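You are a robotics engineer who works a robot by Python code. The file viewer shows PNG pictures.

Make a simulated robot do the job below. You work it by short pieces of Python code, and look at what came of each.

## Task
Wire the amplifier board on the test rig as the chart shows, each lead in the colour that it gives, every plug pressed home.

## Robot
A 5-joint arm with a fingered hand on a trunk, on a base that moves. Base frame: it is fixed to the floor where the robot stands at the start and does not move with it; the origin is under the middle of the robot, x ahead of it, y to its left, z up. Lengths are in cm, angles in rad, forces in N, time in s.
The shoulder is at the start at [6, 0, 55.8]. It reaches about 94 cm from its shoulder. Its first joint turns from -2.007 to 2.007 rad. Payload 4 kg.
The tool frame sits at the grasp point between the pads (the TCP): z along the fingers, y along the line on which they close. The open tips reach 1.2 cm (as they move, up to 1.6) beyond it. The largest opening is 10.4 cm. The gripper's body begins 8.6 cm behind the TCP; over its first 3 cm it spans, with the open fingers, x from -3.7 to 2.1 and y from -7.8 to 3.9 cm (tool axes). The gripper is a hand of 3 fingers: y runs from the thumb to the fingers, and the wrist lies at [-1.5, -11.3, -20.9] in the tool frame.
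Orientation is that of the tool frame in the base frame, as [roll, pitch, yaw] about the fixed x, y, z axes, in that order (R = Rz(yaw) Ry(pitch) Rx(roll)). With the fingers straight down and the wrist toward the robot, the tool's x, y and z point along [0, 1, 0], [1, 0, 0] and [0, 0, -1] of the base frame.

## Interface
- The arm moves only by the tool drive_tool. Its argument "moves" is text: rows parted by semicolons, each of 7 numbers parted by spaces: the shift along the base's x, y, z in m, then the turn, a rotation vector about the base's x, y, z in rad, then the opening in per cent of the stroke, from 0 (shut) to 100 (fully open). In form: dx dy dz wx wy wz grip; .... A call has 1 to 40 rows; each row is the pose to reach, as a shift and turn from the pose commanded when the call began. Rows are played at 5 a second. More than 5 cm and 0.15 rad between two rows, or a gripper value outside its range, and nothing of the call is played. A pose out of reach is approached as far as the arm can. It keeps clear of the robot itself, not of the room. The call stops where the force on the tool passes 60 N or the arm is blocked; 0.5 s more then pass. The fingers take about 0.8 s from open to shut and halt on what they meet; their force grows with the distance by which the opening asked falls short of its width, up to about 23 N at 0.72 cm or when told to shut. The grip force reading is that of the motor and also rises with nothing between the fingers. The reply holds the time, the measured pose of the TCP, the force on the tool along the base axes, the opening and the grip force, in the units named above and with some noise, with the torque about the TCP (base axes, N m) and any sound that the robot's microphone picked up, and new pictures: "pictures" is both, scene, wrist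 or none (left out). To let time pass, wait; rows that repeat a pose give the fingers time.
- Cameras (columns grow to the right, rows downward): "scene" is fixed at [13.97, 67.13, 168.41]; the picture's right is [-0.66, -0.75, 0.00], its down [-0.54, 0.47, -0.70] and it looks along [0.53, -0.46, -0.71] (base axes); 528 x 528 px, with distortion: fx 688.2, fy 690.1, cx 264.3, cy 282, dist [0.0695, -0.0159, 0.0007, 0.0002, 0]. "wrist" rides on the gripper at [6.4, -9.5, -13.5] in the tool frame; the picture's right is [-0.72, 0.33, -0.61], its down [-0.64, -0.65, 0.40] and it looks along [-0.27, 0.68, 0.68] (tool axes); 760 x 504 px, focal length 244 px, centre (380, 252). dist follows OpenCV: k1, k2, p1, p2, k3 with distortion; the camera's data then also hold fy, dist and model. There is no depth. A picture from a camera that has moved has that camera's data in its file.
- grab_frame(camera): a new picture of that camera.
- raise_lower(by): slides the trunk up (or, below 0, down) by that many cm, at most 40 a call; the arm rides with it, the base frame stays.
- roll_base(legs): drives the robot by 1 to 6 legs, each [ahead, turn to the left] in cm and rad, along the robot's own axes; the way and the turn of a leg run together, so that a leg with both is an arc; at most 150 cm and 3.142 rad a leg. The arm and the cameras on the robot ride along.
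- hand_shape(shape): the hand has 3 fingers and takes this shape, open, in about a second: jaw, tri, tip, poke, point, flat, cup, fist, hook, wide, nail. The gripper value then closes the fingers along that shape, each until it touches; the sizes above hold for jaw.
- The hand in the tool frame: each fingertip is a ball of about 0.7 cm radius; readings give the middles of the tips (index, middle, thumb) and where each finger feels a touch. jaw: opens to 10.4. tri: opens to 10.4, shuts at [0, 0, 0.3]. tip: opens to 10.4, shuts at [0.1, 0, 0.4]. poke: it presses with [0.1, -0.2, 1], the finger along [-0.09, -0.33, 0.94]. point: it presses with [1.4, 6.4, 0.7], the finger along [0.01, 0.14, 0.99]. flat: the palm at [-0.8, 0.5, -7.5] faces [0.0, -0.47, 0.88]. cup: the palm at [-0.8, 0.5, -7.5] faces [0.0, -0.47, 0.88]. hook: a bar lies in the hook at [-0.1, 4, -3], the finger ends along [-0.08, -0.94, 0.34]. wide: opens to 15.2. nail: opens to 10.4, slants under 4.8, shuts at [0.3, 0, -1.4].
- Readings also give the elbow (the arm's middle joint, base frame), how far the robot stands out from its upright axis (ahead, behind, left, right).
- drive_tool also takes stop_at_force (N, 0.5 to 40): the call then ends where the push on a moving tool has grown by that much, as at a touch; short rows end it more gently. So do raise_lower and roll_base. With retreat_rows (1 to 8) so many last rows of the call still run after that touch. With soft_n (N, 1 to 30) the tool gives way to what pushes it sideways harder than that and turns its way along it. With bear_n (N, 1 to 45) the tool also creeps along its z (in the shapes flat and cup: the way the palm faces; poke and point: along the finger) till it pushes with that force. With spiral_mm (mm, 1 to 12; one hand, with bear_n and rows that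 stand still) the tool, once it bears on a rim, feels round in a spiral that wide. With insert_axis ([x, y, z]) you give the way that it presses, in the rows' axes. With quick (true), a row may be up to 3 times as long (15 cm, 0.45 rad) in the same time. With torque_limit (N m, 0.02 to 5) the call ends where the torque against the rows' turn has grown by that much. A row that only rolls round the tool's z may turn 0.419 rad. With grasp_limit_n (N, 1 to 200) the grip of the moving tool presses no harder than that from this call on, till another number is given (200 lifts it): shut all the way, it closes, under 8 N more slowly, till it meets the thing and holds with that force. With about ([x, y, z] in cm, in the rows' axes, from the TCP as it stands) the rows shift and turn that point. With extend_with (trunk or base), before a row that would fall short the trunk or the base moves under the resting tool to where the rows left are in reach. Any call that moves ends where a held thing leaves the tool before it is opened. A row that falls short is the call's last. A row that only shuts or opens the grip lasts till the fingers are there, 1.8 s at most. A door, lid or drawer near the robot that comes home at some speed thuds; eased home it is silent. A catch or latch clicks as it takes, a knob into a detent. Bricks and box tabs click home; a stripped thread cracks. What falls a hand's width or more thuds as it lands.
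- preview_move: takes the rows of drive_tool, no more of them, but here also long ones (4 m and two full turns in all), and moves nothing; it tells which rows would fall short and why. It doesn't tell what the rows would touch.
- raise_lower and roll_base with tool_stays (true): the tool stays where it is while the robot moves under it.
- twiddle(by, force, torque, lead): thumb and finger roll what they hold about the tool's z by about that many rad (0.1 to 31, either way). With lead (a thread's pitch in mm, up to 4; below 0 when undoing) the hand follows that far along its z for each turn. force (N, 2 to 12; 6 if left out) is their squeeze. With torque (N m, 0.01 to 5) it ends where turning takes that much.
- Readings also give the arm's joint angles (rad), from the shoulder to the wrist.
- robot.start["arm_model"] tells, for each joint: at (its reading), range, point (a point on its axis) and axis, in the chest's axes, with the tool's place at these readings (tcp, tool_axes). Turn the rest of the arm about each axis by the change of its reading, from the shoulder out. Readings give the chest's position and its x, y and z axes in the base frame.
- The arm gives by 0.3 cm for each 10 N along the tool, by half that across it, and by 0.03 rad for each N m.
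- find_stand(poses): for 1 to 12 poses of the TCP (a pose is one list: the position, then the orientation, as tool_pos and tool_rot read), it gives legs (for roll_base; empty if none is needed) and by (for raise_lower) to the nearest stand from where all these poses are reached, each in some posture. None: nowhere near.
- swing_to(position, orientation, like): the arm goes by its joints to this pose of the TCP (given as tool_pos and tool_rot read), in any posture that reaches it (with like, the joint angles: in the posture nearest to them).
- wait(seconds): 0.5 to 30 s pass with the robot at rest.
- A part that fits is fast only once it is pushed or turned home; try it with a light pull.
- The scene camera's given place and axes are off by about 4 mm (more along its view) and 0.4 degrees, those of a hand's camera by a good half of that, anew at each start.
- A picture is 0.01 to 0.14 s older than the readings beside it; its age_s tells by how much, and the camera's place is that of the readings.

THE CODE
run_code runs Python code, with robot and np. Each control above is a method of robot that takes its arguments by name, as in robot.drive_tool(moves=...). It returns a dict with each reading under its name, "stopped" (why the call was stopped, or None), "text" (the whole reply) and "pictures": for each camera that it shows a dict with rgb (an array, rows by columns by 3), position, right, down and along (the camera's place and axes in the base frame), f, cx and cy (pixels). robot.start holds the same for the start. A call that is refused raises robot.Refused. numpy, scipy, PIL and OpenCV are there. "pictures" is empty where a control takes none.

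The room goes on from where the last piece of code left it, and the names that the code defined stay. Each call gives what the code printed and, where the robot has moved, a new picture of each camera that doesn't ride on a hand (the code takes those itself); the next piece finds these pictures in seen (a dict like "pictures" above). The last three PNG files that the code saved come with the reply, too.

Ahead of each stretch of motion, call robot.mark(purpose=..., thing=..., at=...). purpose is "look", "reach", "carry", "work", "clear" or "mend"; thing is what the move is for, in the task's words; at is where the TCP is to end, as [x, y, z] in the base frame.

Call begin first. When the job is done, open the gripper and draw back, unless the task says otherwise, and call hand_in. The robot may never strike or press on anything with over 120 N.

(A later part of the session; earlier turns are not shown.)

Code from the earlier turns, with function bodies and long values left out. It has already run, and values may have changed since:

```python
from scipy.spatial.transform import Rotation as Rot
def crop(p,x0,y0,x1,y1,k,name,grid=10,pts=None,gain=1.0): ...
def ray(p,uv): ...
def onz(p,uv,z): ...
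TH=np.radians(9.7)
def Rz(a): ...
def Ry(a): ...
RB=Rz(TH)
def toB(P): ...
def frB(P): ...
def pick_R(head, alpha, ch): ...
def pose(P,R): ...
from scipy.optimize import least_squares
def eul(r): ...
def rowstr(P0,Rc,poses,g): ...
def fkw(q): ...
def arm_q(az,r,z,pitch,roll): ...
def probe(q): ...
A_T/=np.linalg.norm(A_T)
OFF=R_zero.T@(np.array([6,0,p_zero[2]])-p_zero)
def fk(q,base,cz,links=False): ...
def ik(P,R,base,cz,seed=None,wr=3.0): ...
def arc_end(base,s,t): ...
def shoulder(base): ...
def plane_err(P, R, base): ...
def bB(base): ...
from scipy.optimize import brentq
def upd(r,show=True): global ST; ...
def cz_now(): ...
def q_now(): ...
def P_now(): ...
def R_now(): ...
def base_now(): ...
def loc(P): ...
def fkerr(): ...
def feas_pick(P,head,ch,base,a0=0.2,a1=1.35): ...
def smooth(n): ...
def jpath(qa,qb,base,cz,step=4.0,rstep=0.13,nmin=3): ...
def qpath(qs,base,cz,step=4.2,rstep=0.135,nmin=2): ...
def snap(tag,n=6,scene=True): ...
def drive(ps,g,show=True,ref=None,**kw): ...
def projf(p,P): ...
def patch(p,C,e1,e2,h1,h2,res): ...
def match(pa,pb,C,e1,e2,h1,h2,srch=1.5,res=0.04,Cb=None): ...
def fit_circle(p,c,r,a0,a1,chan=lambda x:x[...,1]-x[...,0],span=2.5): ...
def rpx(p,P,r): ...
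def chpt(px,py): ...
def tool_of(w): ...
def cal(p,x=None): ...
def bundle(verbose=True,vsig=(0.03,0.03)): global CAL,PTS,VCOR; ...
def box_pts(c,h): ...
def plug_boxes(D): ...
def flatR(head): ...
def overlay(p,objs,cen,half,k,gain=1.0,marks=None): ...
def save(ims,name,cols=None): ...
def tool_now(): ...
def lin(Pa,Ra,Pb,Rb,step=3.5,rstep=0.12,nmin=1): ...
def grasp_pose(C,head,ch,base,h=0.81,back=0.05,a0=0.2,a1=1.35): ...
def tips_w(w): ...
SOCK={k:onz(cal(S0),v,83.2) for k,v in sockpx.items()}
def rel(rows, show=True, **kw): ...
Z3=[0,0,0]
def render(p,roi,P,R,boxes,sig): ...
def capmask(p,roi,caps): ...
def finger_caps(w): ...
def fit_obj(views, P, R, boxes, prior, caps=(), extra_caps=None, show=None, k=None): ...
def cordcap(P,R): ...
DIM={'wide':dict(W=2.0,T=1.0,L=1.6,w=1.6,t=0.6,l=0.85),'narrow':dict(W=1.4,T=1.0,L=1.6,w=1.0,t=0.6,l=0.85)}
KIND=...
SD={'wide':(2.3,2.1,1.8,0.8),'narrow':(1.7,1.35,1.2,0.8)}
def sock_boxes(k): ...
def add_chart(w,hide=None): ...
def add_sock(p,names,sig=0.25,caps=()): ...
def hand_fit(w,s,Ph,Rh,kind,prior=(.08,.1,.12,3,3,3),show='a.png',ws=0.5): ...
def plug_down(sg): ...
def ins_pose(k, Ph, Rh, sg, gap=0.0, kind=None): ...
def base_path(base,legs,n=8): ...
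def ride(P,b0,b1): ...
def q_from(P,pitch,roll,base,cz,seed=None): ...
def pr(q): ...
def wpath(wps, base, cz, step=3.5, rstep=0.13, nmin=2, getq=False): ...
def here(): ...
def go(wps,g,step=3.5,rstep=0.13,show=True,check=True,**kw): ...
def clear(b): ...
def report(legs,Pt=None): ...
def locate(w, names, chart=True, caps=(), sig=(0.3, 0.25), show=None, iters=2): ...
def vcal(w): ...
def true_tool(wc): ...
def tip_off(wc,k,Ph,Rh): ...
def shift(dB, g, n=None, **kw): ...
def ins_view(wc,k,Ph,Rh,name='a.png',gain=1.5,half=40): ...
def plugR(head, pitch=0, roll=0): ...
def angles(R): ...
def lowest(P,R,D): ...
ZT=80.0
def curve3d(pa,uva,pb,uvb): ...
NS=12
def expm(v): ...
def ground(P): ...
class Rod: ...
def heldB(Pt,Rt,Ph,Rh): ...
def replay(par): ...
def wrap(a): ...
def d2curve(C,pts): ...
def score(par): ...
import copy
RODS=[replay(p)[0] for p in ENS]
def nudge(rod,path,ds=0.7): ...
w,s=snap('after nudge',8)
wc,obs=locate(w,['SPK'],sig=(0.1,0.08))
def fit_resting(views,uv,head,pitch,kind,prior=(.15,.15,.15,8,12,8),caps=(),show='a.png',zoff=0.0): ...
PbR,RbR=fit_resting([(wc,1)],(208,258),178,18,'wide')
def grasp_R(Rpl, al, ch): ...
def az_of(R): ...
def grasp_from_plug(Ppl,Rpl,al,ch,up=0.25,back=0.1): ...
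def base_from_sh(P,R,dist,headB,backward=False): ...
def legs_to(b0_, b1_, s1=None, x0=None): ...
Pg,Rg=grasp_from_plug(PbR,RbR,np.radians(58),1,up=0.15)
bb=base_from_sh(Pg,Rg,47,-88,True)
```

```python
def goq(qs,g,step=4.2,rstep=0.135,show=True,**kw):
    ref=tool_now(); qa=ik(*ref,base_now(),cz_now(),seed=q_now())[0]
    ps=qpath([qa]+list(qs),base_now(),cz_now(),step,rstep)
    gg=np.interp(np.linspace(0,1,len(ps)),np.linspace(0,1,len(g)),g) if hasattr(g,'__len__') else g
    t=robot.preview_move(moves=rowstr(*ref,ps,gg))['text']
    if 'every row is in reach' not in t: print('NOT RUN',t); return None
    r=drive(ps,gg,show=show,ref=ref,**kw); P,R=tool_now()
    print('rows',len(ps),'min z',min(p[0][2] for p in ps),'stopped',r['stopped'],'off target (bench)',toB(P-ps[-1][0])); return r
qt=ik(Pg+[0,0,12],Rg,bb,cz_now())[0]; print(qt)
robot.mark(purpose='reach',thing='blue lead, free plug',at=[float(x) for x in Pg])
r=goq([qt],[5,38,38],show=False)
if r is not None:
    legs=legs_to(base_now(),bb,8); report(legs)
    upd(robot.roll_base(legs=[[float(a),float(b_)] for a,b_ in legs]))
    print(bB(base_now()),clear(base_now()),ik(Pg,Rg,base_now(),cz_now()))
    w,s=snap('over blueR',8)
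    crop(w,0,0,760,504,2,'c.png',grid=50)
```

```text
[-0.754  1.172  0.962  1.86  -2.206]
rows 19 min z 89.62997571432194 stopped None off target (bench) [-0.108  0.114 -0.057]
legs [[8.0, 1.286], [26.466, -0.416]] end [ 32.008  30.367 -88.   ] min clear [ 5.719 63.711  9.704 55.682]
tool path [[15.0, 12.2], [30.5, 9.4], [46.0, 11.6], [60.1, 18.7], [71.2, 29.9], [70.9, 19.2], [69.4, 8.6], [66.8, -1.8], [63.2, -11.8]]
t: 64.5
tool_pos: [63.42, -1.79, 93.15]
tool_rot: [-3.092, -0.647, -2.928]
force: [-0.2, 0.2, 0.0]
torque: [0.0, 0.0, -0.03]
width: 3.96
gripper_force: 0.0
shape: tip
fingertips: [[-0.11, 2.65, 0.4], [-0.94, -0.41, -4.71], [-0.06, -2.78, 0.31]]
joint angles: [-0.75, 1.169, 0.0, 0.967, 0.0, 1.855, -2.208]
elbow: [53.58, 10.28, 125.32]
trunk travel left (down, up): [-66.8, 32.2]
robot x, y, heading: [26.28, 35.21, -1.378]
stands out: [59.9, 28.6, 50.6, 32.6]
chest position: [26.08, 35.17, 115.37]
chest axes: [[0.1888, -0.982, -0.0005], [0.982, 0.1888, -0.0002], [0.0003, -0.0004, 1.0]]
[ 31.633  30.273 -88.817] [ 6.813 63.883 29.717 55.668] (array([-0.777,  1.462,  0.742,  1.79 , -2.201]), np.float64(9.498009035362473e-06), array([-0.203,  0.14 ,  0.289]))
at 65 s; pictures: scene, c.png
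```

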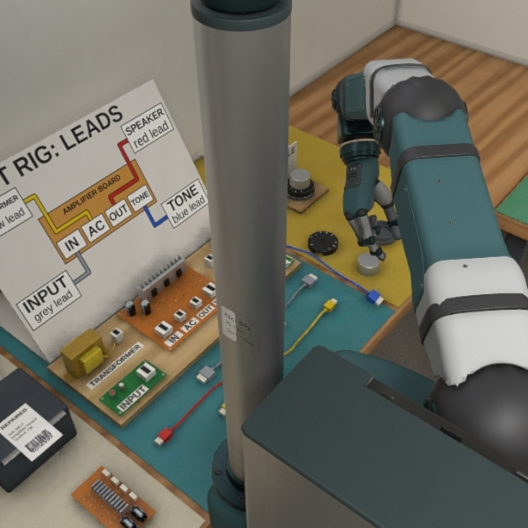

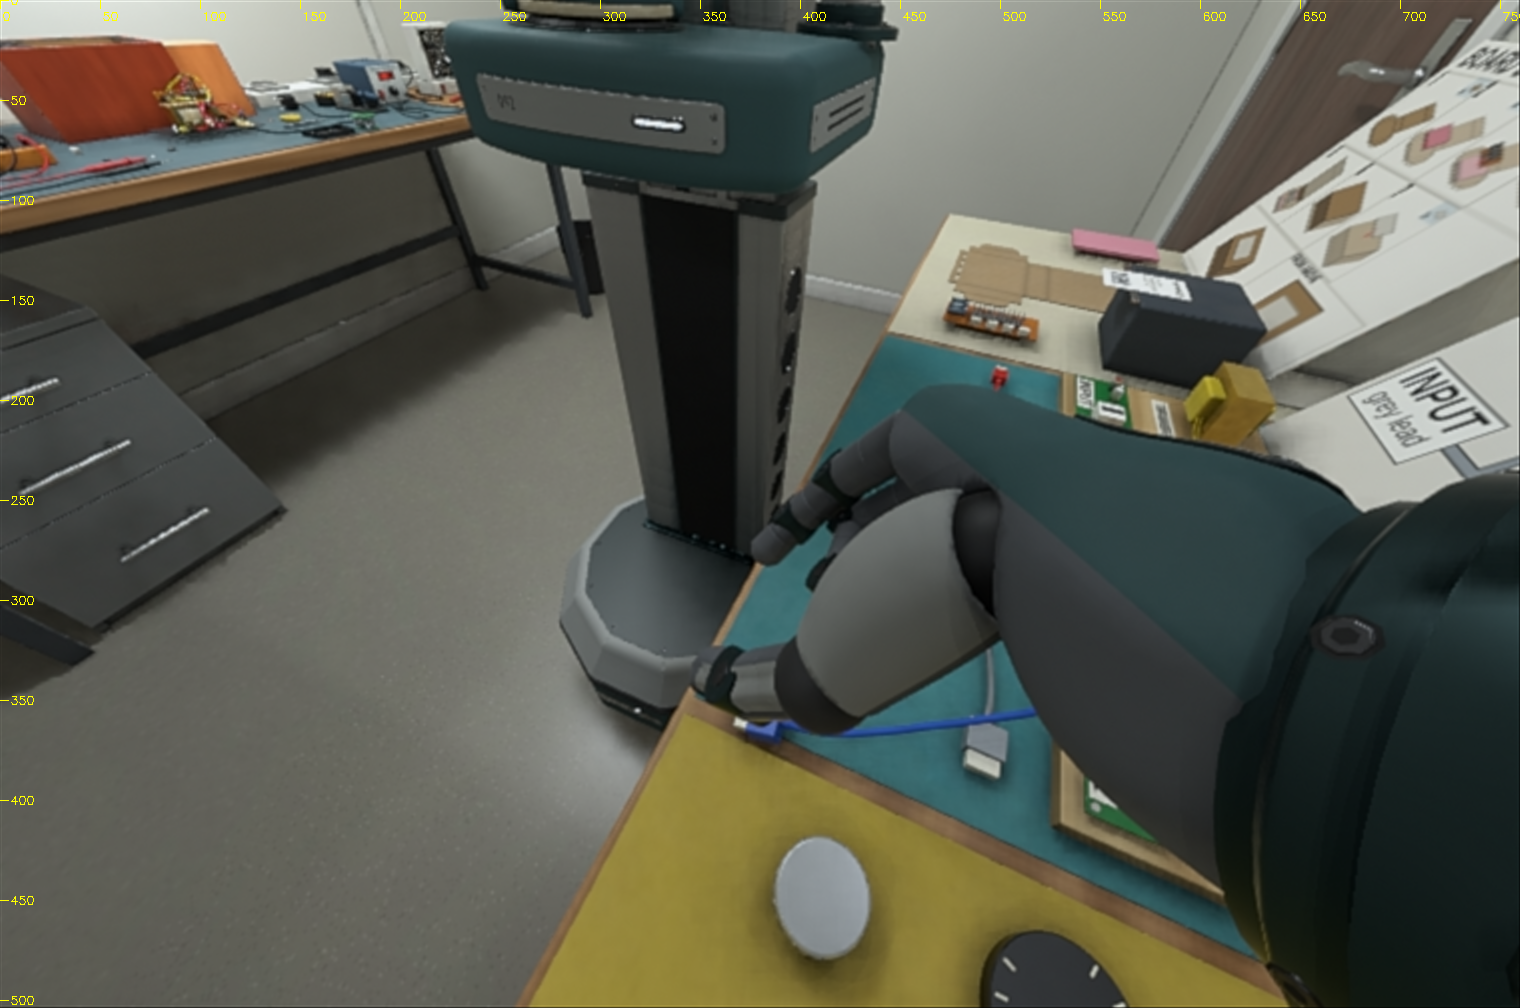

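```python
wq=cal(w)
print('cabinet',[toB(onz(wq,uv,0))[:2] for uv in[(143,255),(52,315),(45,326),(292,157)]])
b=base_now()
def on_local_x(uv,x): 
    d=Rz(-b[2])@ray(wq,uv); o=loc(wq['position']); return o+d*(x-o[0])/d[0]
for x in(10,11,12): print(x,[on_local_x(uv,x) for uv in[(222,12),(240,72),(395,95),(400,22)]])
for x in(7,9,11): print('col',x,[on_local_x(uv,x) for uv in[(292,88),(388,108),(322,258),(376,280)]])
o=fit_obj([(cal(s),1)],PbR,RbR,plug_boxes(DIM['wide']),[.15,.15,.05,3,3,3],extra_caps=cordcap); print(o[2])
qg=ik(Pg+[0,0,2.0],Rg,base_now(),cz_now())[0]
go([(Pg+[0,0,2.0],)+pr(qg)],36,show=False)
w,s=snap('low blueR',8)
o=fit_obj([(cal(w),1),(cal(s),0.7)],PbR,RbR,plug_boxes(DIM['wide']),[.3,.3,.2,3,3,3],caps=finger_caps(w),extra_caps=cordcap,show='a.png',k=600); print(toB(o[0]),angles(o[1]),o[2])
crop(w,0,0,760,504,2,'c.png',grid=50)
```

```text
cabinet [array([-90.735,  12.18 ]), array([-90.494, -29.039]), array([-86.778, -33.253]), array([-91.234, 146.945])]
10 [array([ 10.   , -12.247, 104.486]), array([ 10.   , -12.37 ,  96.407]), array([10.   , 18.704, 96.878]), array([ 10.   ,  18.635, 105.259])]
11 [array([ 11.   , -11.17 , 104.571]), array([ 11.   , -11.289,  96.685]), array([11.   , 19.045, 97.145]), array([ 11.   ,  18.977, 105.326])]
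12 [array([ 12.   , -10.092, 104.656]), array([ 12.   , -10.209,  96.963]), array([12.   , 19.385, 97.411]), array([ 12.   ,  19.319, 105.393])]
col 7 [array([ 7.   , -3.438, 94.38 ]), array([ 7.   , 16.566, 93.938]), array([ 7.   , -4.354, 44.277]), array([ 7.   , 15.924, 42.876])]
col 9 [array([ 9.   , -1.818, 94.988]), array([ 9.   , 17.297, 94.566]), array([ 9.   , -2.693, 47.113]), array([ 9.   , 16.683, 45.774])]
col 11 [array([11.   , -0.198, 95.597]), array([11.   , 18.028, 95.195]), array([11.   , -1.033, 49.949]), array([11.   , 17.442, 48.673])]
[-0.044 -0.016 -0.079  0.725 -0.375  1.59 ]
rows 4 stopped None off target (bench) [ 0.034 -0.022  0.04 ] [ 0.179 -0.011 -0.076]
[ 63.3   -11.75   80.846] [-176.193   20.543   -1.934] [-0.086 -0.118 -0.181 -0.155 -2.05  -3.603]
at 66 s; pictures: scene, a.png, c.png
```

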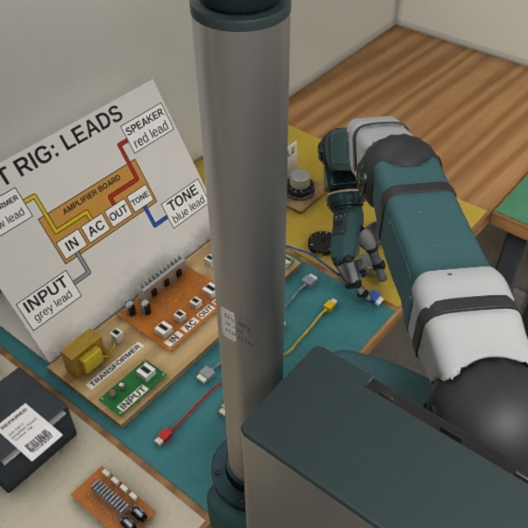

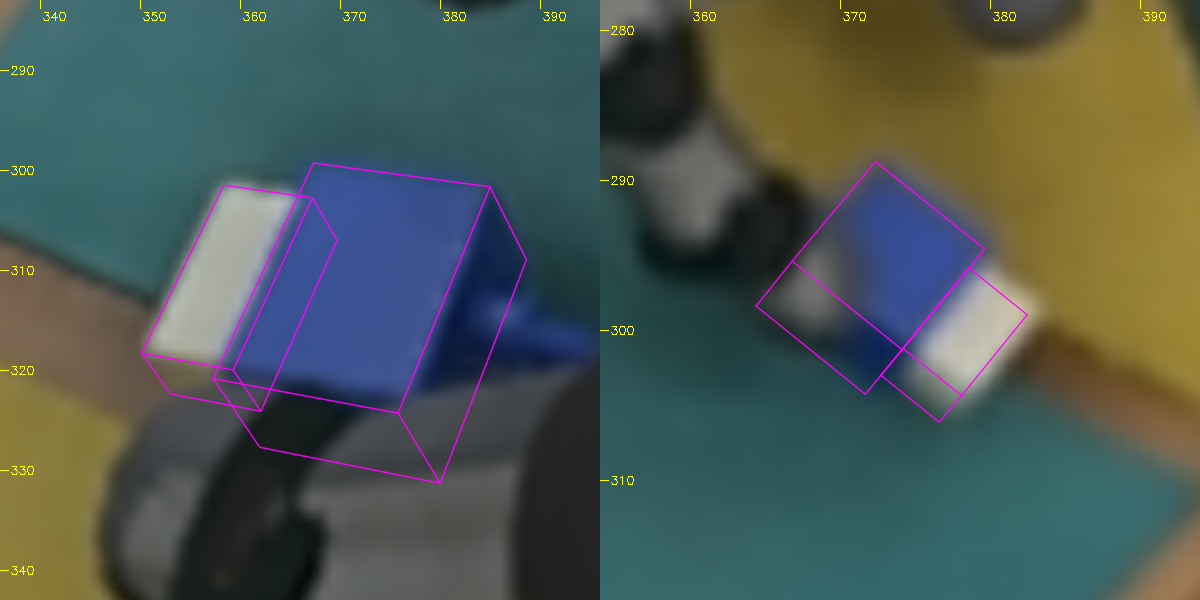

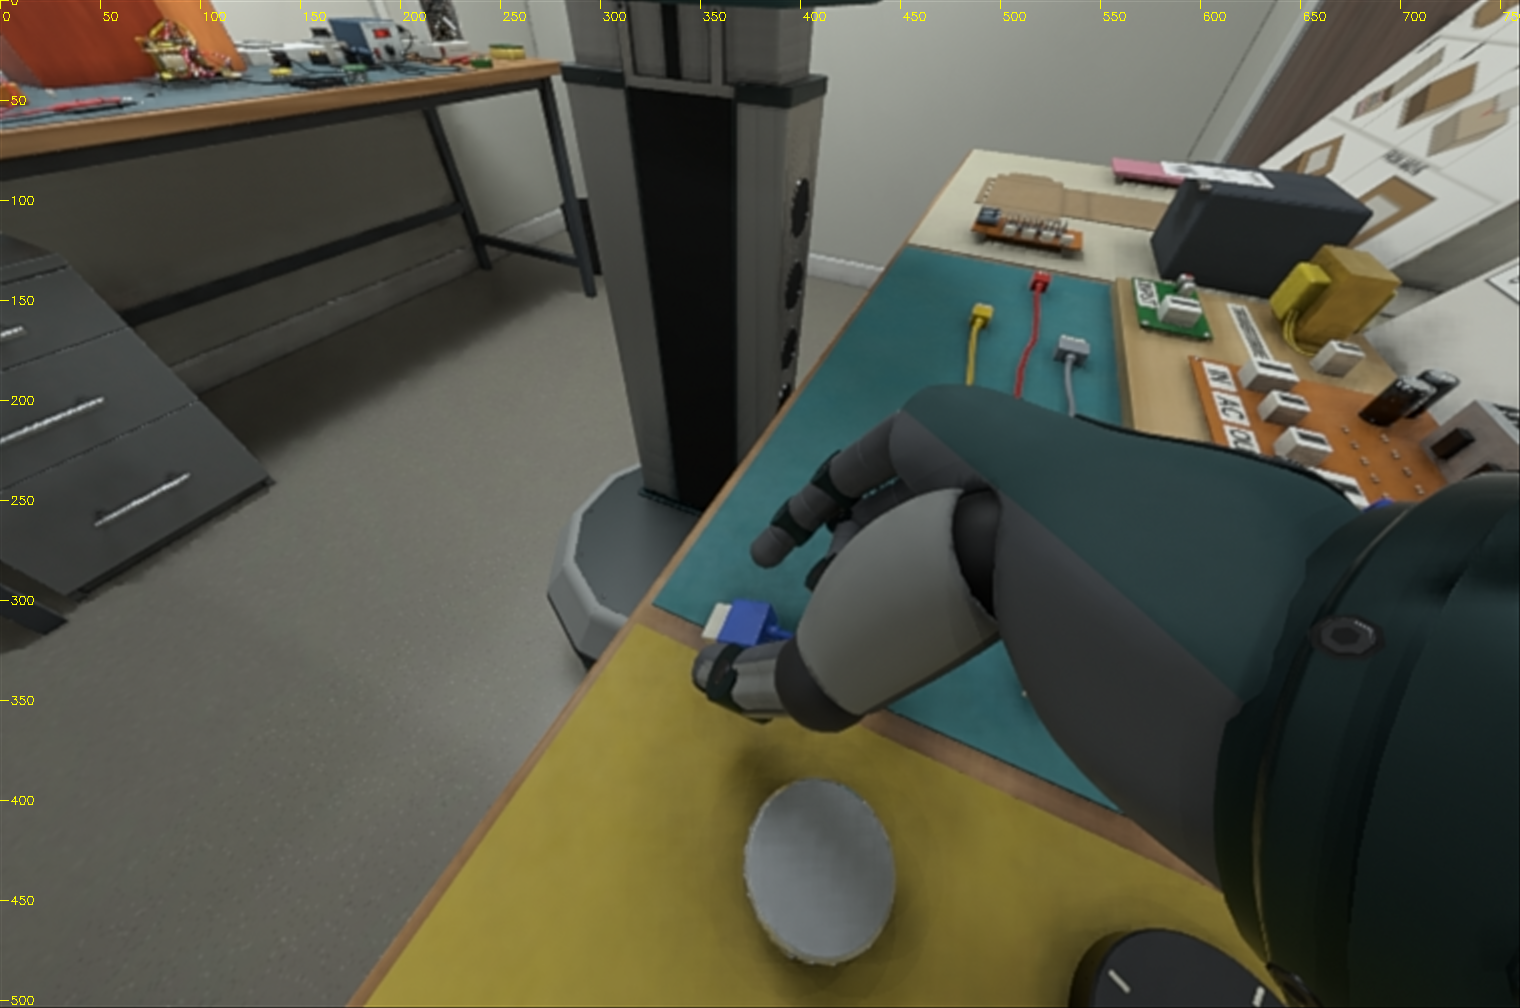

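```python
PbR2=o[0]; RbR2=RbR@Rot.from_rotvec(Rot.from_matrix(RbR.T@o[1]).as_rotvec()*0.6).as_matrix()
Pg,_=grasp_from_plug(PbR2,RbR,np.radians(58),1,up=0.15); Pg[2]=max(Pg[2],81.25); print(toB(Pg))
P,R=tool_now(); shift(toB(Pg-P),36,n=4,stop_at_force=3,show=False); print(ST['stopped'],toB(tool_now()[0]-Pg),ST.get('touch'))
w,s=snap('at blueR',6)
o=fit_obj([(cal(w),1)],PbR2,RbR2,plug_boxes(DIM['wide']),[.1,.1,.1,3,3,3],caps=finger_caps(w),extra_caps=cordcap,show='b.png',k=600)
P,R=tool_now(); Ph,Rh=R.T@(o[0]-P),R.T@o[1]; print('plug in tool',Ph,angles(o[1]))
if abs(Ph[0])<0.45 and abs(Ph[1])<0.4 and -0.1<Ph[2]<0.9:
    rel([(Z3,Z3,22),(Z3,Z3,0)],show=False); print(ST['width'],ST['gripper_force'],ST.get('touch'))
    robot.mark(purpose='carry',thing='blue lead, second plug to the amplifier TONE socket',at=[float(x) for x in SOCK['TONE']+[0,0,1.0]])
    shift([[0.1,0,0.6],[0.6,0.1,1.8],[1.4,0.3,3.2],[2.0,0.5,4.0]],0)
    w,s=snap('lift blueR',8)
    Ph=Ph-[0,Ph[1]-0.03,0]
    Ph3,Rh3=hand_fit(w,s,Ph,Rh,'wide',prior=(.06,.15,.15,5,4,4),ws=0.4); print(Ph3,Rh3)
```

```text
[ 63.542 -11.714  81.25 ]
None [0.077 0.143 0.054] None
plug in tool [-0.021 -0.137  0.396] [-173.414   19.551    2.682]
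2.02 22.6 [[0.14, 0.98, 0.27], None, [-0.12, -0.84, 0.17]]
t: 70.4
tool_pos: [66.47, 0.14, 85.38]
tool_rot: [-3.086, -0.655, -2.873]
force: [0.4, 0.1, -0.5]
torque: [-0.01, 0.0, 0.01]
width: 1.98
gripper_force: 23.0
shape: tip
fingertips: [[0.31, 1.39, 0.32], [-0.92, -0.22, -5.86], [0.32, -1.55, 0.21]]
touch: [[0.25, 0.98, 0.24], -, [0.3, -0.96, 0.2]]
joint angles: [-0.817, 1.405, 0.0, 0.731, 0.0, 1.857, -2.197]
elbow: [55.69, 10.86, 117.42]
joints allow a turn about the tool's z of: [0.0, 0.0]
trunk travel left (down, up): [-66.8, 32.2]
robot x, y, heading: [26.28, 35.21, -1.378]
stands out: [57.7, 28.6, 54.7, 32.6]
chest position: [26.08, 35.21, 115.37]
chest axes: [[0.1888, -0.982, -0.0001], [0.982, 0.1888, -0.0002], [0.0002, -0.0001, 1.0]]
moved in hand [ 0.063  0.111  0.231 -0.324 -1.044  0.031] sd [0.025 0.031 0.022 0.565 0.728 0.689] [7.1, 19.6]
[ 0.197 -0.034  0.53 ] [[ 0.008  0.838  0.545]
 [-1.    -0.     0.015]
 [ 0.012 -0.545  0.838]]
at 70 s; pictures: scene, b.png, a.png
```

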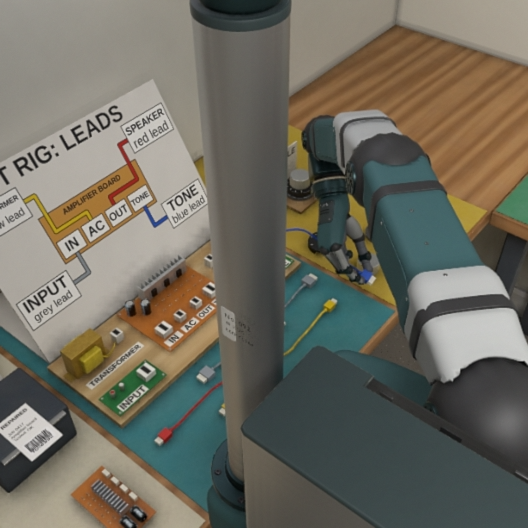

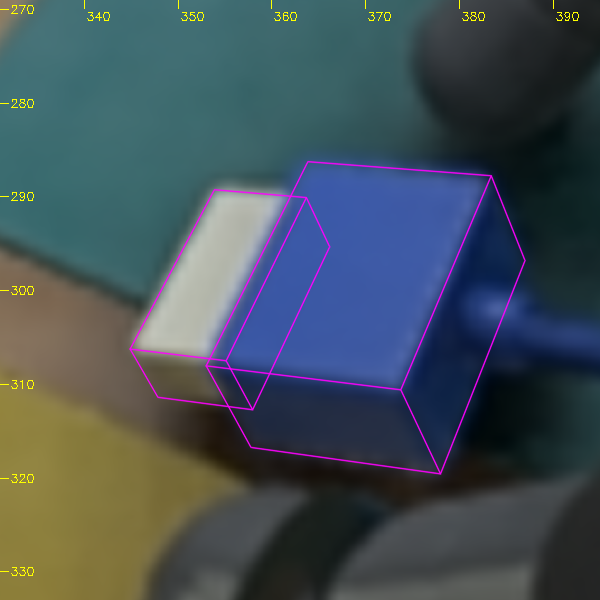

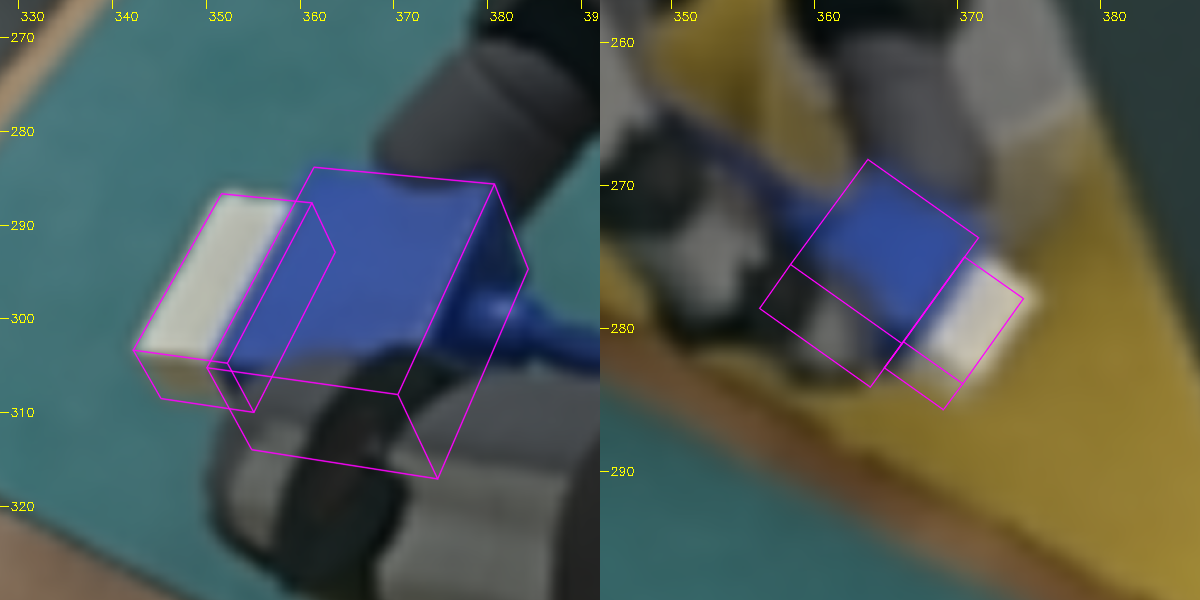

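```python
_old_energy=Rod.energy
def energy2(s,xf,P,R,pin=None):
    if not isinstance(pin,tuple): return _old_energy(s,xf,P,R,pin)
    E,g=_old_energy(s,xf,P,R,None); x=xf.reshape(-1,3); ps,Fs,F,J=s.fk(x,P,R); Pt,Rt=pin
    loc_=np.array([[1.5,0,0],[-1.5,0,0],[0,0,2.0],[0,1.5,0.8]]); pts=ps[-1]+loc_@F.T; tg=Pt-Rt[:,2]*0.8+loc_@Rt.T
    d=pts-tg; K=400.; E+=0.5*K*(d*d).sum(); f=K*d
    tq=np.cross(pts,f).sum(0)-np.cross(ps,f.sum(0)); g=g+np.einsum('nji,nj->ni',J,np.einsum('nji,nj->ni',Fs,tq)).ravel()
    s._force=f.sum(0); return E,g
Rod.energy=energy2
def carry2(rod,poses,ds=1.0,dr=0.1,log=None):
    r=copy.deepcopy(rod); Pa,Ra=r.prev[-1].copy(),r._F.copy(); r.H=None
    if np.trace(Ra.T@poses[0][1])<0: poses=[(P,R@Rz(np.pi)) for P,R in poses]
    for k,(P,R) in enumerate(poses):
        rv=Rot.from_matrix(R@Ra.T).as_rotvec(); n=int(max(1,np.ceil(np.linalg.norm(P-Pa)/ds),np.ceil(np.linalg.norm(rv)/dr)))
        for t in np.arange(1,n+1)/n: r.step(r.P,r.R,pin=(Pa+(P-Pa)*t,Rot.from_rotvec(rv*t).as_matrix()@Ra),it=1)
        Pa,Ra=P,R
        if log is not None: log.append((r.prev[:NS+1].copy(),r._force.copy()))
    return r
HAND=[((0,1.4,0.3),(0.2,3.2,-4.5),0.7),((0.2,3.2,-4.5),(0.3,3.0,-7.3),0.85),((0,-1.45,0.2),(0,-3.6,-3.8),0.85),((0,-3.6,-3.8),(0.6,-2.2,-9.3),1.3),((-0.9,-0.3,-5.9),(-1.2,0.2,-3.6),0.65),((-1.2,0.2,-3.6),(-1.5,3,-4.2),0.7),((-1.5,3,-4.2),(-1.5,2.8,-7.5),0.8),((-0.6,2.2,-8),(-1.2,-4.5,-12),2.2),((-1.5,-5,-12.5),(-1.5,-11.3,-20.9),3.8),((6.7,-10.2,-14.2),(6.8,-10.6,-14.6),1.4),((6.5,-10.2,-14.2),(0,-7,-15.5),0.5)]
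def hand_gap(Pt,Rt,C,skip=0):
    C=np.asarray(C); t=np.linspace(0,len(C)-1-skip,60); D=np.stack([np.interp(t,np.arange(len(C)),C[:,i]) for i in range(3)],1)
    L=(D@RB.T-Pt)@Rt; best=(9e9,None)
    for i,(a,b_,r) in enumerate(HAND):
        a=np.array(a);b_=np.array(b_); tt=np.clip((L-a)@(b_-a)/((b_-a)@(b_-a)),0,1); d=np.linalg.norm(L-a-tt[:,None]*(b_-a),axis=1).min()-r-0.22
        best=min(best,(round(d,1),i))
    return best
rodB=nudge(RODS[1],[[62.9,-12.2]])[0]; print(rodB.free())
Ph3=np.array([0.19,0.0,0.56])
Pi,Ri=ins_pose('TONE',Ph3,Rh3,1); b=base_now(); cz=cz_now()
s_=brentq(lambda s:plane_err(Pi,Ri,arc_end(b,s,0)),-50,10); be=arc_end(b,s_,0); qi=ik(Pi+[0,0,1.2],Ri,be,cz); print(s_,bB(be),qi,az_of(Ri))
h=here(); print(toB(h[0]),h[1:])
A1=(frB([69.5,-9.5,87.5]),3.6,-2.05)
ps1=wpath([h,A1],b,cz); bp=base_path(b,[[s_,0]]); ps2=[(ride(ps1[-1][0],b,x),Rz(x[2]-b[2])@ps1[-1][1]) for x in bp[1:]]
W3_=[(ps2[-1][0],)+A1[1:],(frB([77,11,88.5]),2.95,-1.45),(frB([83.5,7,87.8]),2.42,-0.95),(Pi+[0,0,1.2],)+pr(qi[0])]
ps3=wpath(W3_,be,cz); allp=[tool_now()]+ps1+ps2+ps3; log=[]
rb=carry2(rodB,[heldB(*p,Ph3,Rh3) for p in allp],log=log)
for p,(C,F) in list(zip(allp,log))[::2]: print(toB(p[0]).round(1),hand_gap(*p,C,skip=0.6),round(np.linalg.norm(F)),C[6].round(1))
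print(rb.prev[:NS+1].round(1))
```

```text
(array([ 62.89 , -11.635,  80.738]), array([-171.477,   18.204,    1.807]))
-23.194883254484193 [ 31.161  53.502 -88.817] (array([-0.916,  0.954,  1.584, -0.221, -0.836]), np.float64(9.508815665595487e-09), array([-0.,  0., -0.])) (np.float64(-36.35022271292034), np.float64(42.70728253694955))
[ 65.607 -11.132  85.368] (np.float64(3.9926169653419676), np.float64(-2.197079777262383))
[ 65.6 -11.1  85.4] (np.float64(0.0), 4) 29 [76.2 -8.6 91.1]
[ 67.6 -10.3  86.4] (np.float64(0.1), 4) 31 [77.7 -7.9 92.9]
[69.5 -9.5 87.5] (np.float64(0.2), 4) 32 [79.1 -6.6 94.4]
[69.4 -3.7 87.5] (np.float64(-0.1), 4) 33 [78.4 -2.  95.3]
[69.3  2.1 87.5] (np.float64(-0.5), 5) 31 [79.   2.7 94.4]
[69.1  7.9 87.5] (np.float64(0.2), 5) 28 [79.3  5.3 92.8]
[69.  13.7 87.5] (np.float64(0.9), 2) 25 [78.2  7.1 90.5]
[70.2 13.4 87.8] (np.float64(0.9), 2) 25 [79.2  7.  91.2]
[72.1 12.9 88.1] (np.float64(1.0), 2) 26 [80.8  6.5 92.1]
[74.4 12.  88.4] (np.float64(0.8), 5) 28 [82.4  5.6 93.1]
[77.  11.  88.5] (np.float64(0.7), 5) 29 [83.7  4.3 94. ]
[79.5  9.7 88.4] (np.float64(0.6), 5) 30 [84.4  2.7 94.8]
[81.7  8.2 88.1] (np.float64(0.5), 5) 32 [84.4  1.2 95.5]
[83.7  6.9 87.7] (np.float64(0.4), 4) 33 [83.9  0.3 95.8]
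[85.1  5.9 86.4] (np.float64(0.2), 4) 36 [83.3  0.7 95.6]
[[81.2 -2.  84.9]
 [81.3 -2.2 87. ]
 [81.5 -2.5 89. ]
 [81.8 -2.5 91.1]
 [82.2 -2.1 93. ]
 [82.8 -1.  94.7]
 [83.3  0.7 95.6]
 [83.9  2.7 95.5]
 [84.3  4.4 94.4]
 [84.7  5.4 92.7]
 [84.9  5.9 90.7]
 [85.   5.9 88.7]
 [85.1  5.8 86.6]]
at 70 s; pictures: none, as the robot has not moved
```

```python
go([A1],0,show=False)
upd(robot.roll_base(legs=[[float(s_),0.0]]),False); print(ST['stopped'],bB(base_now()),ST['force'],ST['width'])
qi,e,er=ik(Pi+[0,0,1.3],Ri,base_now(),cz_now()); print(qi,er)
go([(frB([77,11,88.5]),2.95,-1.45),(frB([83.5,7,87.8]),2.42,-0.95),(Pi+[0,0,1.3],)+pr(qi)],0)
w,s=snap('over TONE',8)
crop(w,0,0,760,504,2,'c.png',grid=50)
wc,obs=locate(w,['TONE','OUT','SPK','AC'],show='b.png')
Ph4,Rh4=hand_fit(w,None,Ph3,Rh3,'wide',prior=(.04,.1,.1,3,2,2),show=None); print(Ph4)
print(tip_off(wc,'TONE',Ph4,Rh4)); ins_view(wc,'TONE',Ph4,Rh4)
```

```text
rows 4 stopped None off target (bench) [ 0.036  0.012 -0.012] [ 0.138 -0.096  0.167]
None [ 31.058  53.674 -88.841] [-0.1, -0.5, 0.3] 1.98
[-0.915  0.96   1.574 -0.218 -0.837] [-0.029  0.015 -0.033]
t: 78.0
tool_pos: [82.98, 20.17, 86.57]
tool_rot: [-3.124, 0.576, 1.75]
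force: [-0.6, 0.9, 0.2]
torque: [0.01, 0.04, -0.01]
width: 1.97
gripper_force: 23.0
shape: tip
fingertips: [[0.31, 1.39, 0.32], [-0.92, -0.22, -5.86], [0.06, -1.35, 0.12]]
touch: [[0.28, 1.01, 0.28], -, [0.2, -1.04, 0.15]]
joint angles: [-0.916, 0.955, 0.0, 1.58, 0.0, -0.218, -0.834]
elbow: [49.62, 38.64, 132.03]
joints allow a turn about the tool's z of: [0.0, 0.0]
trunk travel left (down, up): [-66.8, 32.2]
robot x, y, heading: [21.43, 58.15, -1.384]
stands out: [50.0, 28.6, 57.6, 32.6]
chest position: [21.66, 57.96, 115.45]
chest axes: [[0.1889, -0.982, 0.0], [0.982, 0.1889, -0.0002], [0.0002, 0.0, 1.0]]
rows 16 stopped None off target (bench) [ 0.188 -0.016  0.058] [-0.061 -0.031  0.132]
view shift (bench) [ 0.022 -0.183 -0.126] turn [ 0.081 -0.028 -0.159] res {'s_TONE': [-0.2, 0.5], 's_OUT': [-0.1, 0.0], 's_SPK': [0.9, -1.9], 's_AC': [-0.1, -0.1], 'c_red': [-0.0, 0.1], 'c_amp': [-0.1, 0.1], 'c_AC': [0.1, 0.0], 'c_OUT': [0.1, 0.0]}
moved in hand [-0.027 -0.028 -0.071 -1.648  4.139 -0.351] sd [0.032 0.045 0.034 1.035 0.99  1.362] [9.5]
[0.128 0.026 0.515]
(array([ 0.103, -0.195,  1.31 ]), array([1.625, 4.033, 0.309]))
at 78 s; pictures: scene, c.png, b.png, a.png
```

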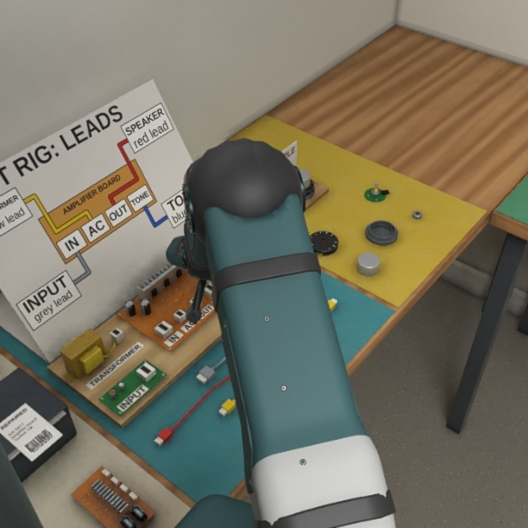

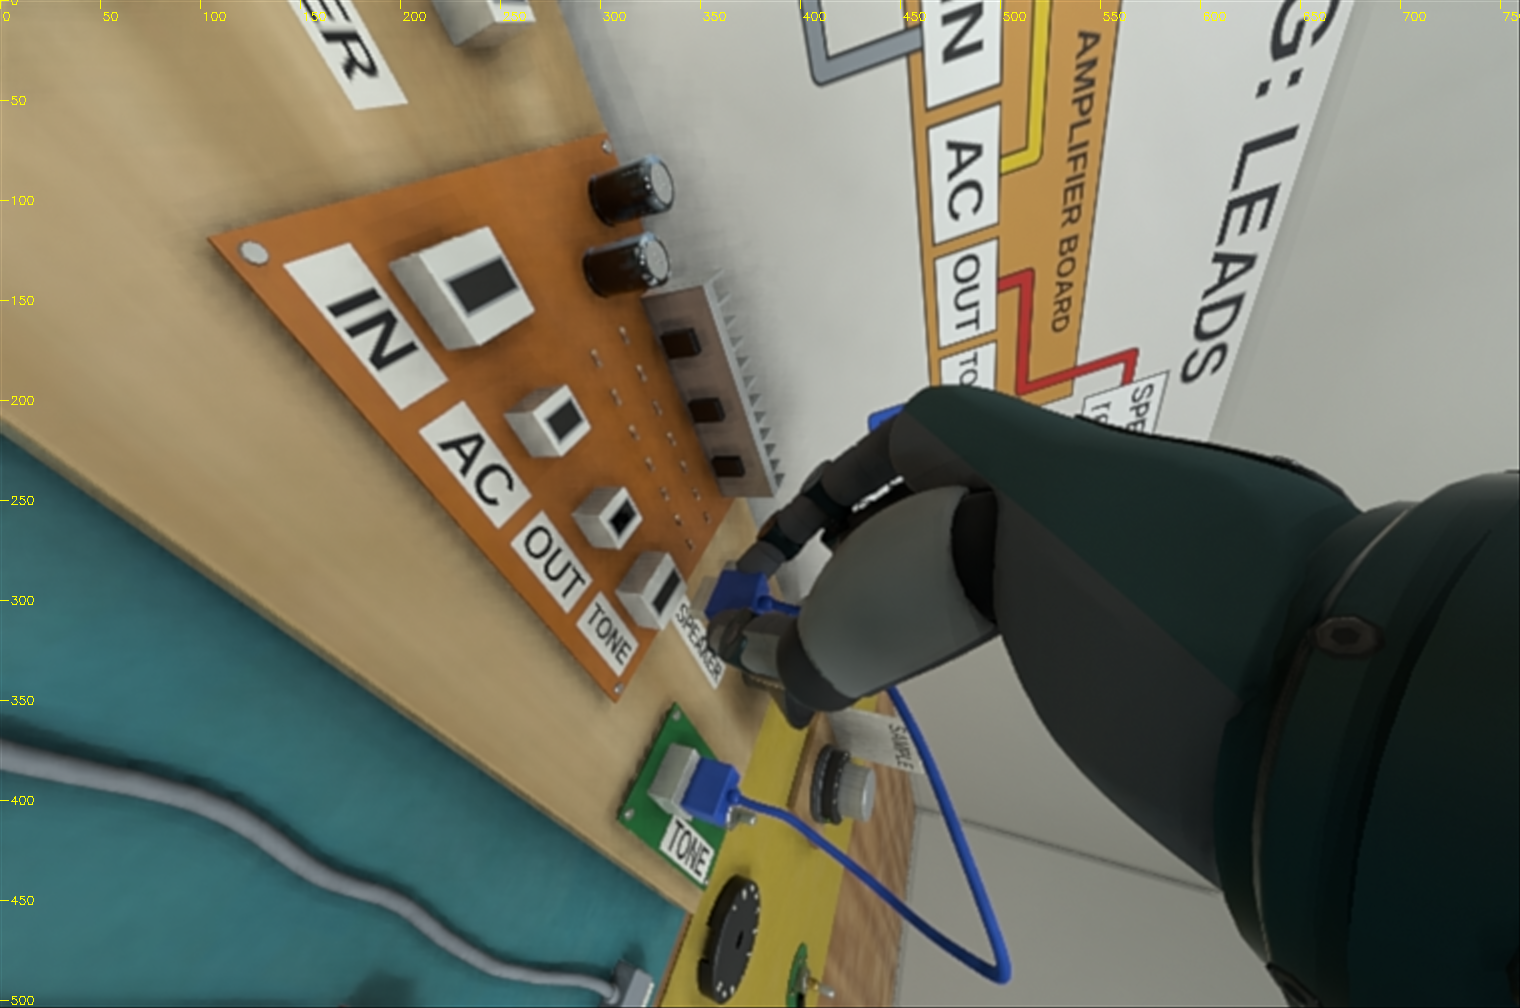

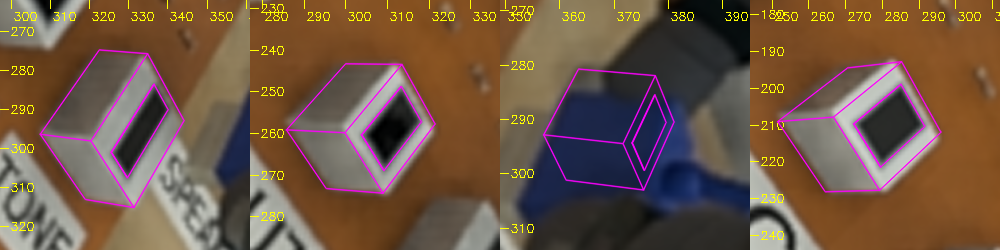

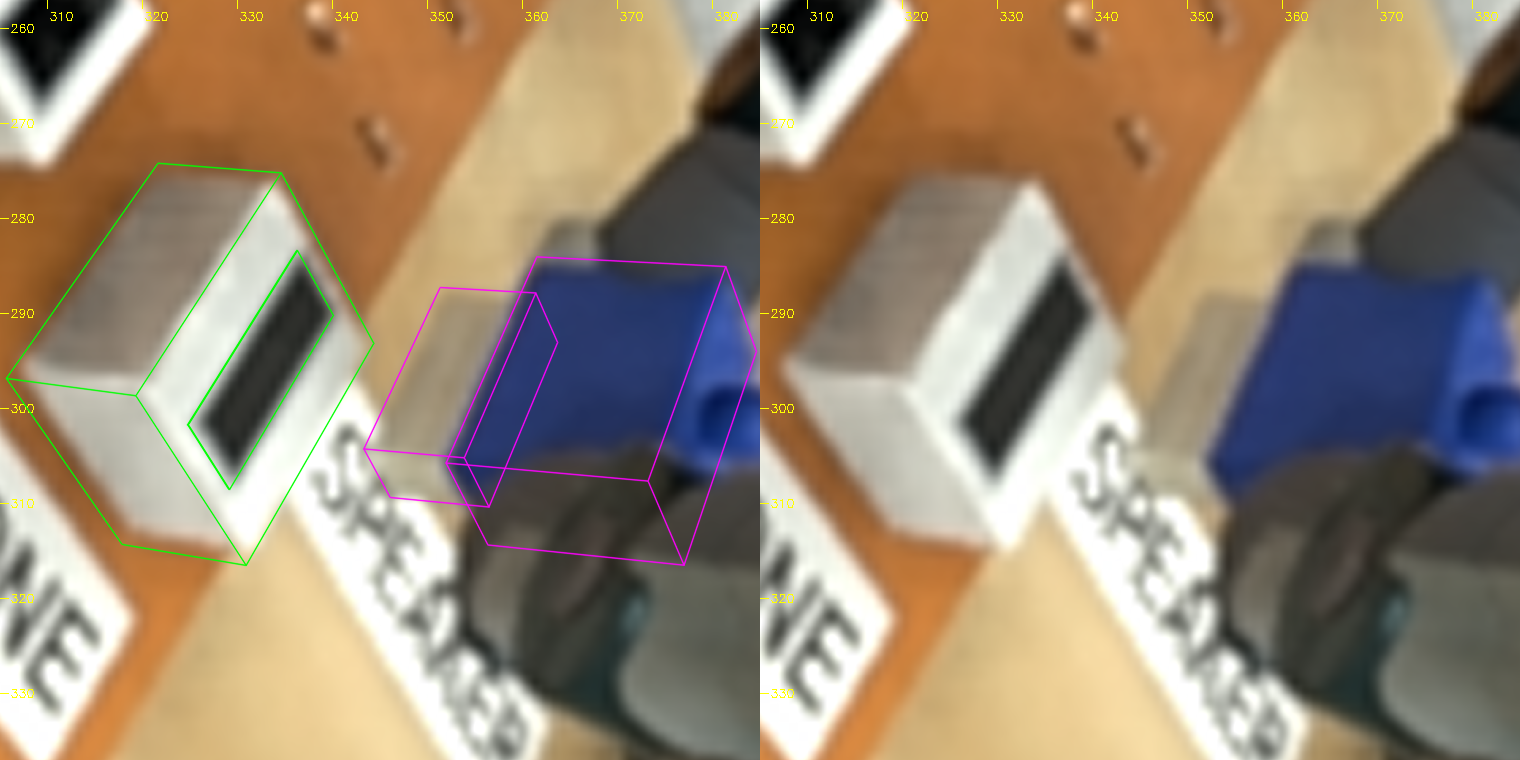

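```python
def rms_for(kind,dims,names,wc):
    old=SD[kind]; SD[kind]=tuple(dims); r=0
    for k in names: r+=fit_obj([(wc,1)],SOCK[k],RB,sock_boxes(k),[.1,.1,.1,.01,.01,.01])[4][0]
    SD[kind]=old; return r
for kind,names in(('wide',['IN','TONE']),('narrow',['AC','OUT'])):
    d=list(SD[kind]); best=rms_for(kind,d,names,wc)
    for i in range(4):
        for st in(-0.05,0.05):
            while True:
                d2=list(d); d2[i]+=st; r=rms_for(kind,d2,names,wc)
                if r<best-0.05: best=r; d=d2
                else: break
    SD[kind]=tuple(np.round(d,2)); print(kind,SD[kind],best)
wc,obs=locate(w,['TONE','OUT','AC','IN'],show='b.png')
Ph4,Rh4=hand_fit(w,None,Ph4,Rh4,'wide',prior=(.04,.1,.1,3,3,2),show='a.png'); print(Ph4)
print(tip_off(wc,'TONE',Ph4,Rh4))
Pi,Ri=ins_pose('TONE',Ph4,Rh4,1); print(ik(Pi,Ri,base_now(),cz_now()))
```

```text
wide (np.float64(2.1), np.float64(2.15), np.float64(1.8), np.float64(0.8)) 22.1
narrow (np.float64(1.45), np.float64(1.5), np.float64(1.15), np.float64(0.75)) 21.1
view shift (bench) [ 0.021 -0.164 -0.086] turn [ 0.139  0.04  -0.144] res {'s_TONE': [-0.3, 0.1], 's_OUT': [0.0, -0.0], 's_AC': [0.0, 0.0], 's_IN': [0.1, -0.0], 'c_red': [0.1, -0.0], 'c_amp': [-0.1, 0.0], 'c_AC': [0.0, -0.0], 'c_OUT': [0.1, -0.0]}
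moved in hand [-0.013 -0.003 -0.    -0.379  1.035  1.142] sd [0.033 0.047 0.03  1.019 1.015 1.325] [9.4]
[0.126 0.039 0.517]
(array([ 0.062, -0.173,  1.336]), array([ 1.976,  5.16 , -0.879]))
(array([-0.916,  0.988,  1.631, -0.396, -0.826]), np.float64(2.782116390476043e-05), array([-0.89 ,  0.447, -1.203]))
at 78 s; pictures: b.png, a.png
```

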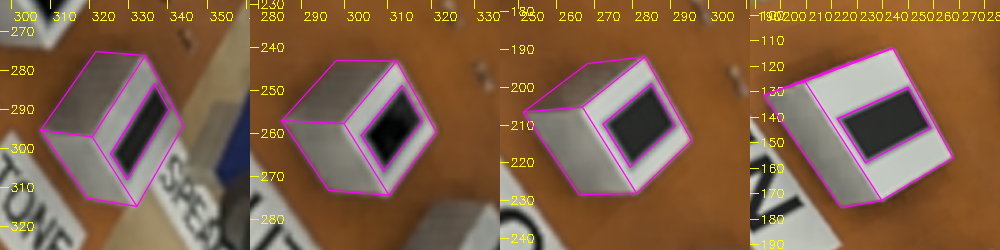

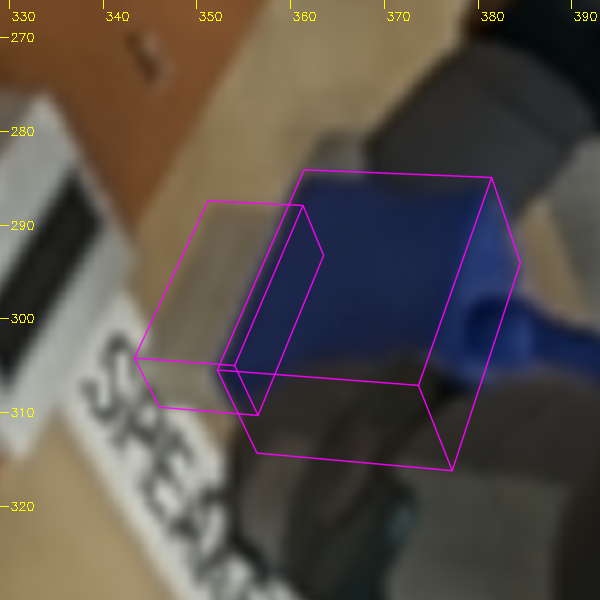

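```python
def align(k,wc,Ph,Rh,sg,gap,frac=1.0):
    Pt,Rt=true_tool(wc); Pr,Rr=tool_now(); D=DIM[KIND[k]]; tipT=Ph+Rh[:,2]*(D['L']/2+D['l'])
    Pi,Ri=ins_pose(k,Ph,Rh,sg,gap)
    dR=Rot.from_rotvec(Rot.from_matrix(Ri@Rt.T).as_rotvec()*frac).as_matrix()
    q1=ik(Pr,Rr,base_now(),cz_now(),seed=q_now())[0]; p1,R1=fk(q1,base_now(),cz_now())
    q2,e,er=ik(Pr+Pi-Pt,dR@R1,base_now(),cz_now(),seed=q_now()); p2,R2=fk(q2,base_now(),cz_now()); dR=R2@R1.T
    dP=SOCK[k]+[0,0,gap]-dR@Rt@tipT-Pt; rv=Rot.from_matrix(dR).as_rotvec()
    print('align by',toB(dP),np.degrees(toB(rv)),'left',er)
    return rel([(dP*t,rv*t,0) for t in smooth(3)],show=False)
align('TONE',wc,Ph4,Rh4,1,0.4,0.85)
w,s=snap('near TONE',8,scene=False)
wc,obs=locate(w,['OUT','AC','IN'])
Ph5,Rh5=hand_fit(w,None,Ph4,Rh4,'wide',prior=(.04,.08,.08,2,2,1.5),show=None); print(Ph5,ST['fingertips'])
print(tip_off(wc,'TONE',Ph4,Rh4),tip_off(wc,'TONE',Ph5,Rh5)); ins_view(wc,'TONE',Ph4,Rh4,gain=1.2)
```

```text
align by [-0.205  0.264 -0.94 ] [-2.424 -3.847 -0.252] left [-0.786  0.392 -1.034]
view shift (bench) [-0.06 -0.1  -0.09] turn [ 0.038  0.055 -0.115] res {'s_OUT': [-0.0, -0.1], 's_AC': [0.1, 0.1], 's_IN': [-0.1, 0.0], 'c_red': [-0.0, 0.1], 'c_amp': [-0.1, -0.0], 'c_AC': [0.0, -0.0], 'c_OUT': [0.1, -0.0]}
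moved in hand [ 0.001 -0.075  0.031  3.562  0.376  0.198] sd [0.031 0.04  0.026 0.897 0.91  1.095] [16.7]
[0.082 0.034 0.585] [[0.31, 1.39, 0.32], [-0.92, -0.22, -5.86], [0.06, -1.35, 0.12]]
(array([-0.11 ,  0.098,  0.308]), array([-0.414,  1.466, -1.051])) (array([-0.126, -0.079,  0.282]), array([-3.975,  1.874, -1.204]))
at 79 s; pictures: scene, a.png
```

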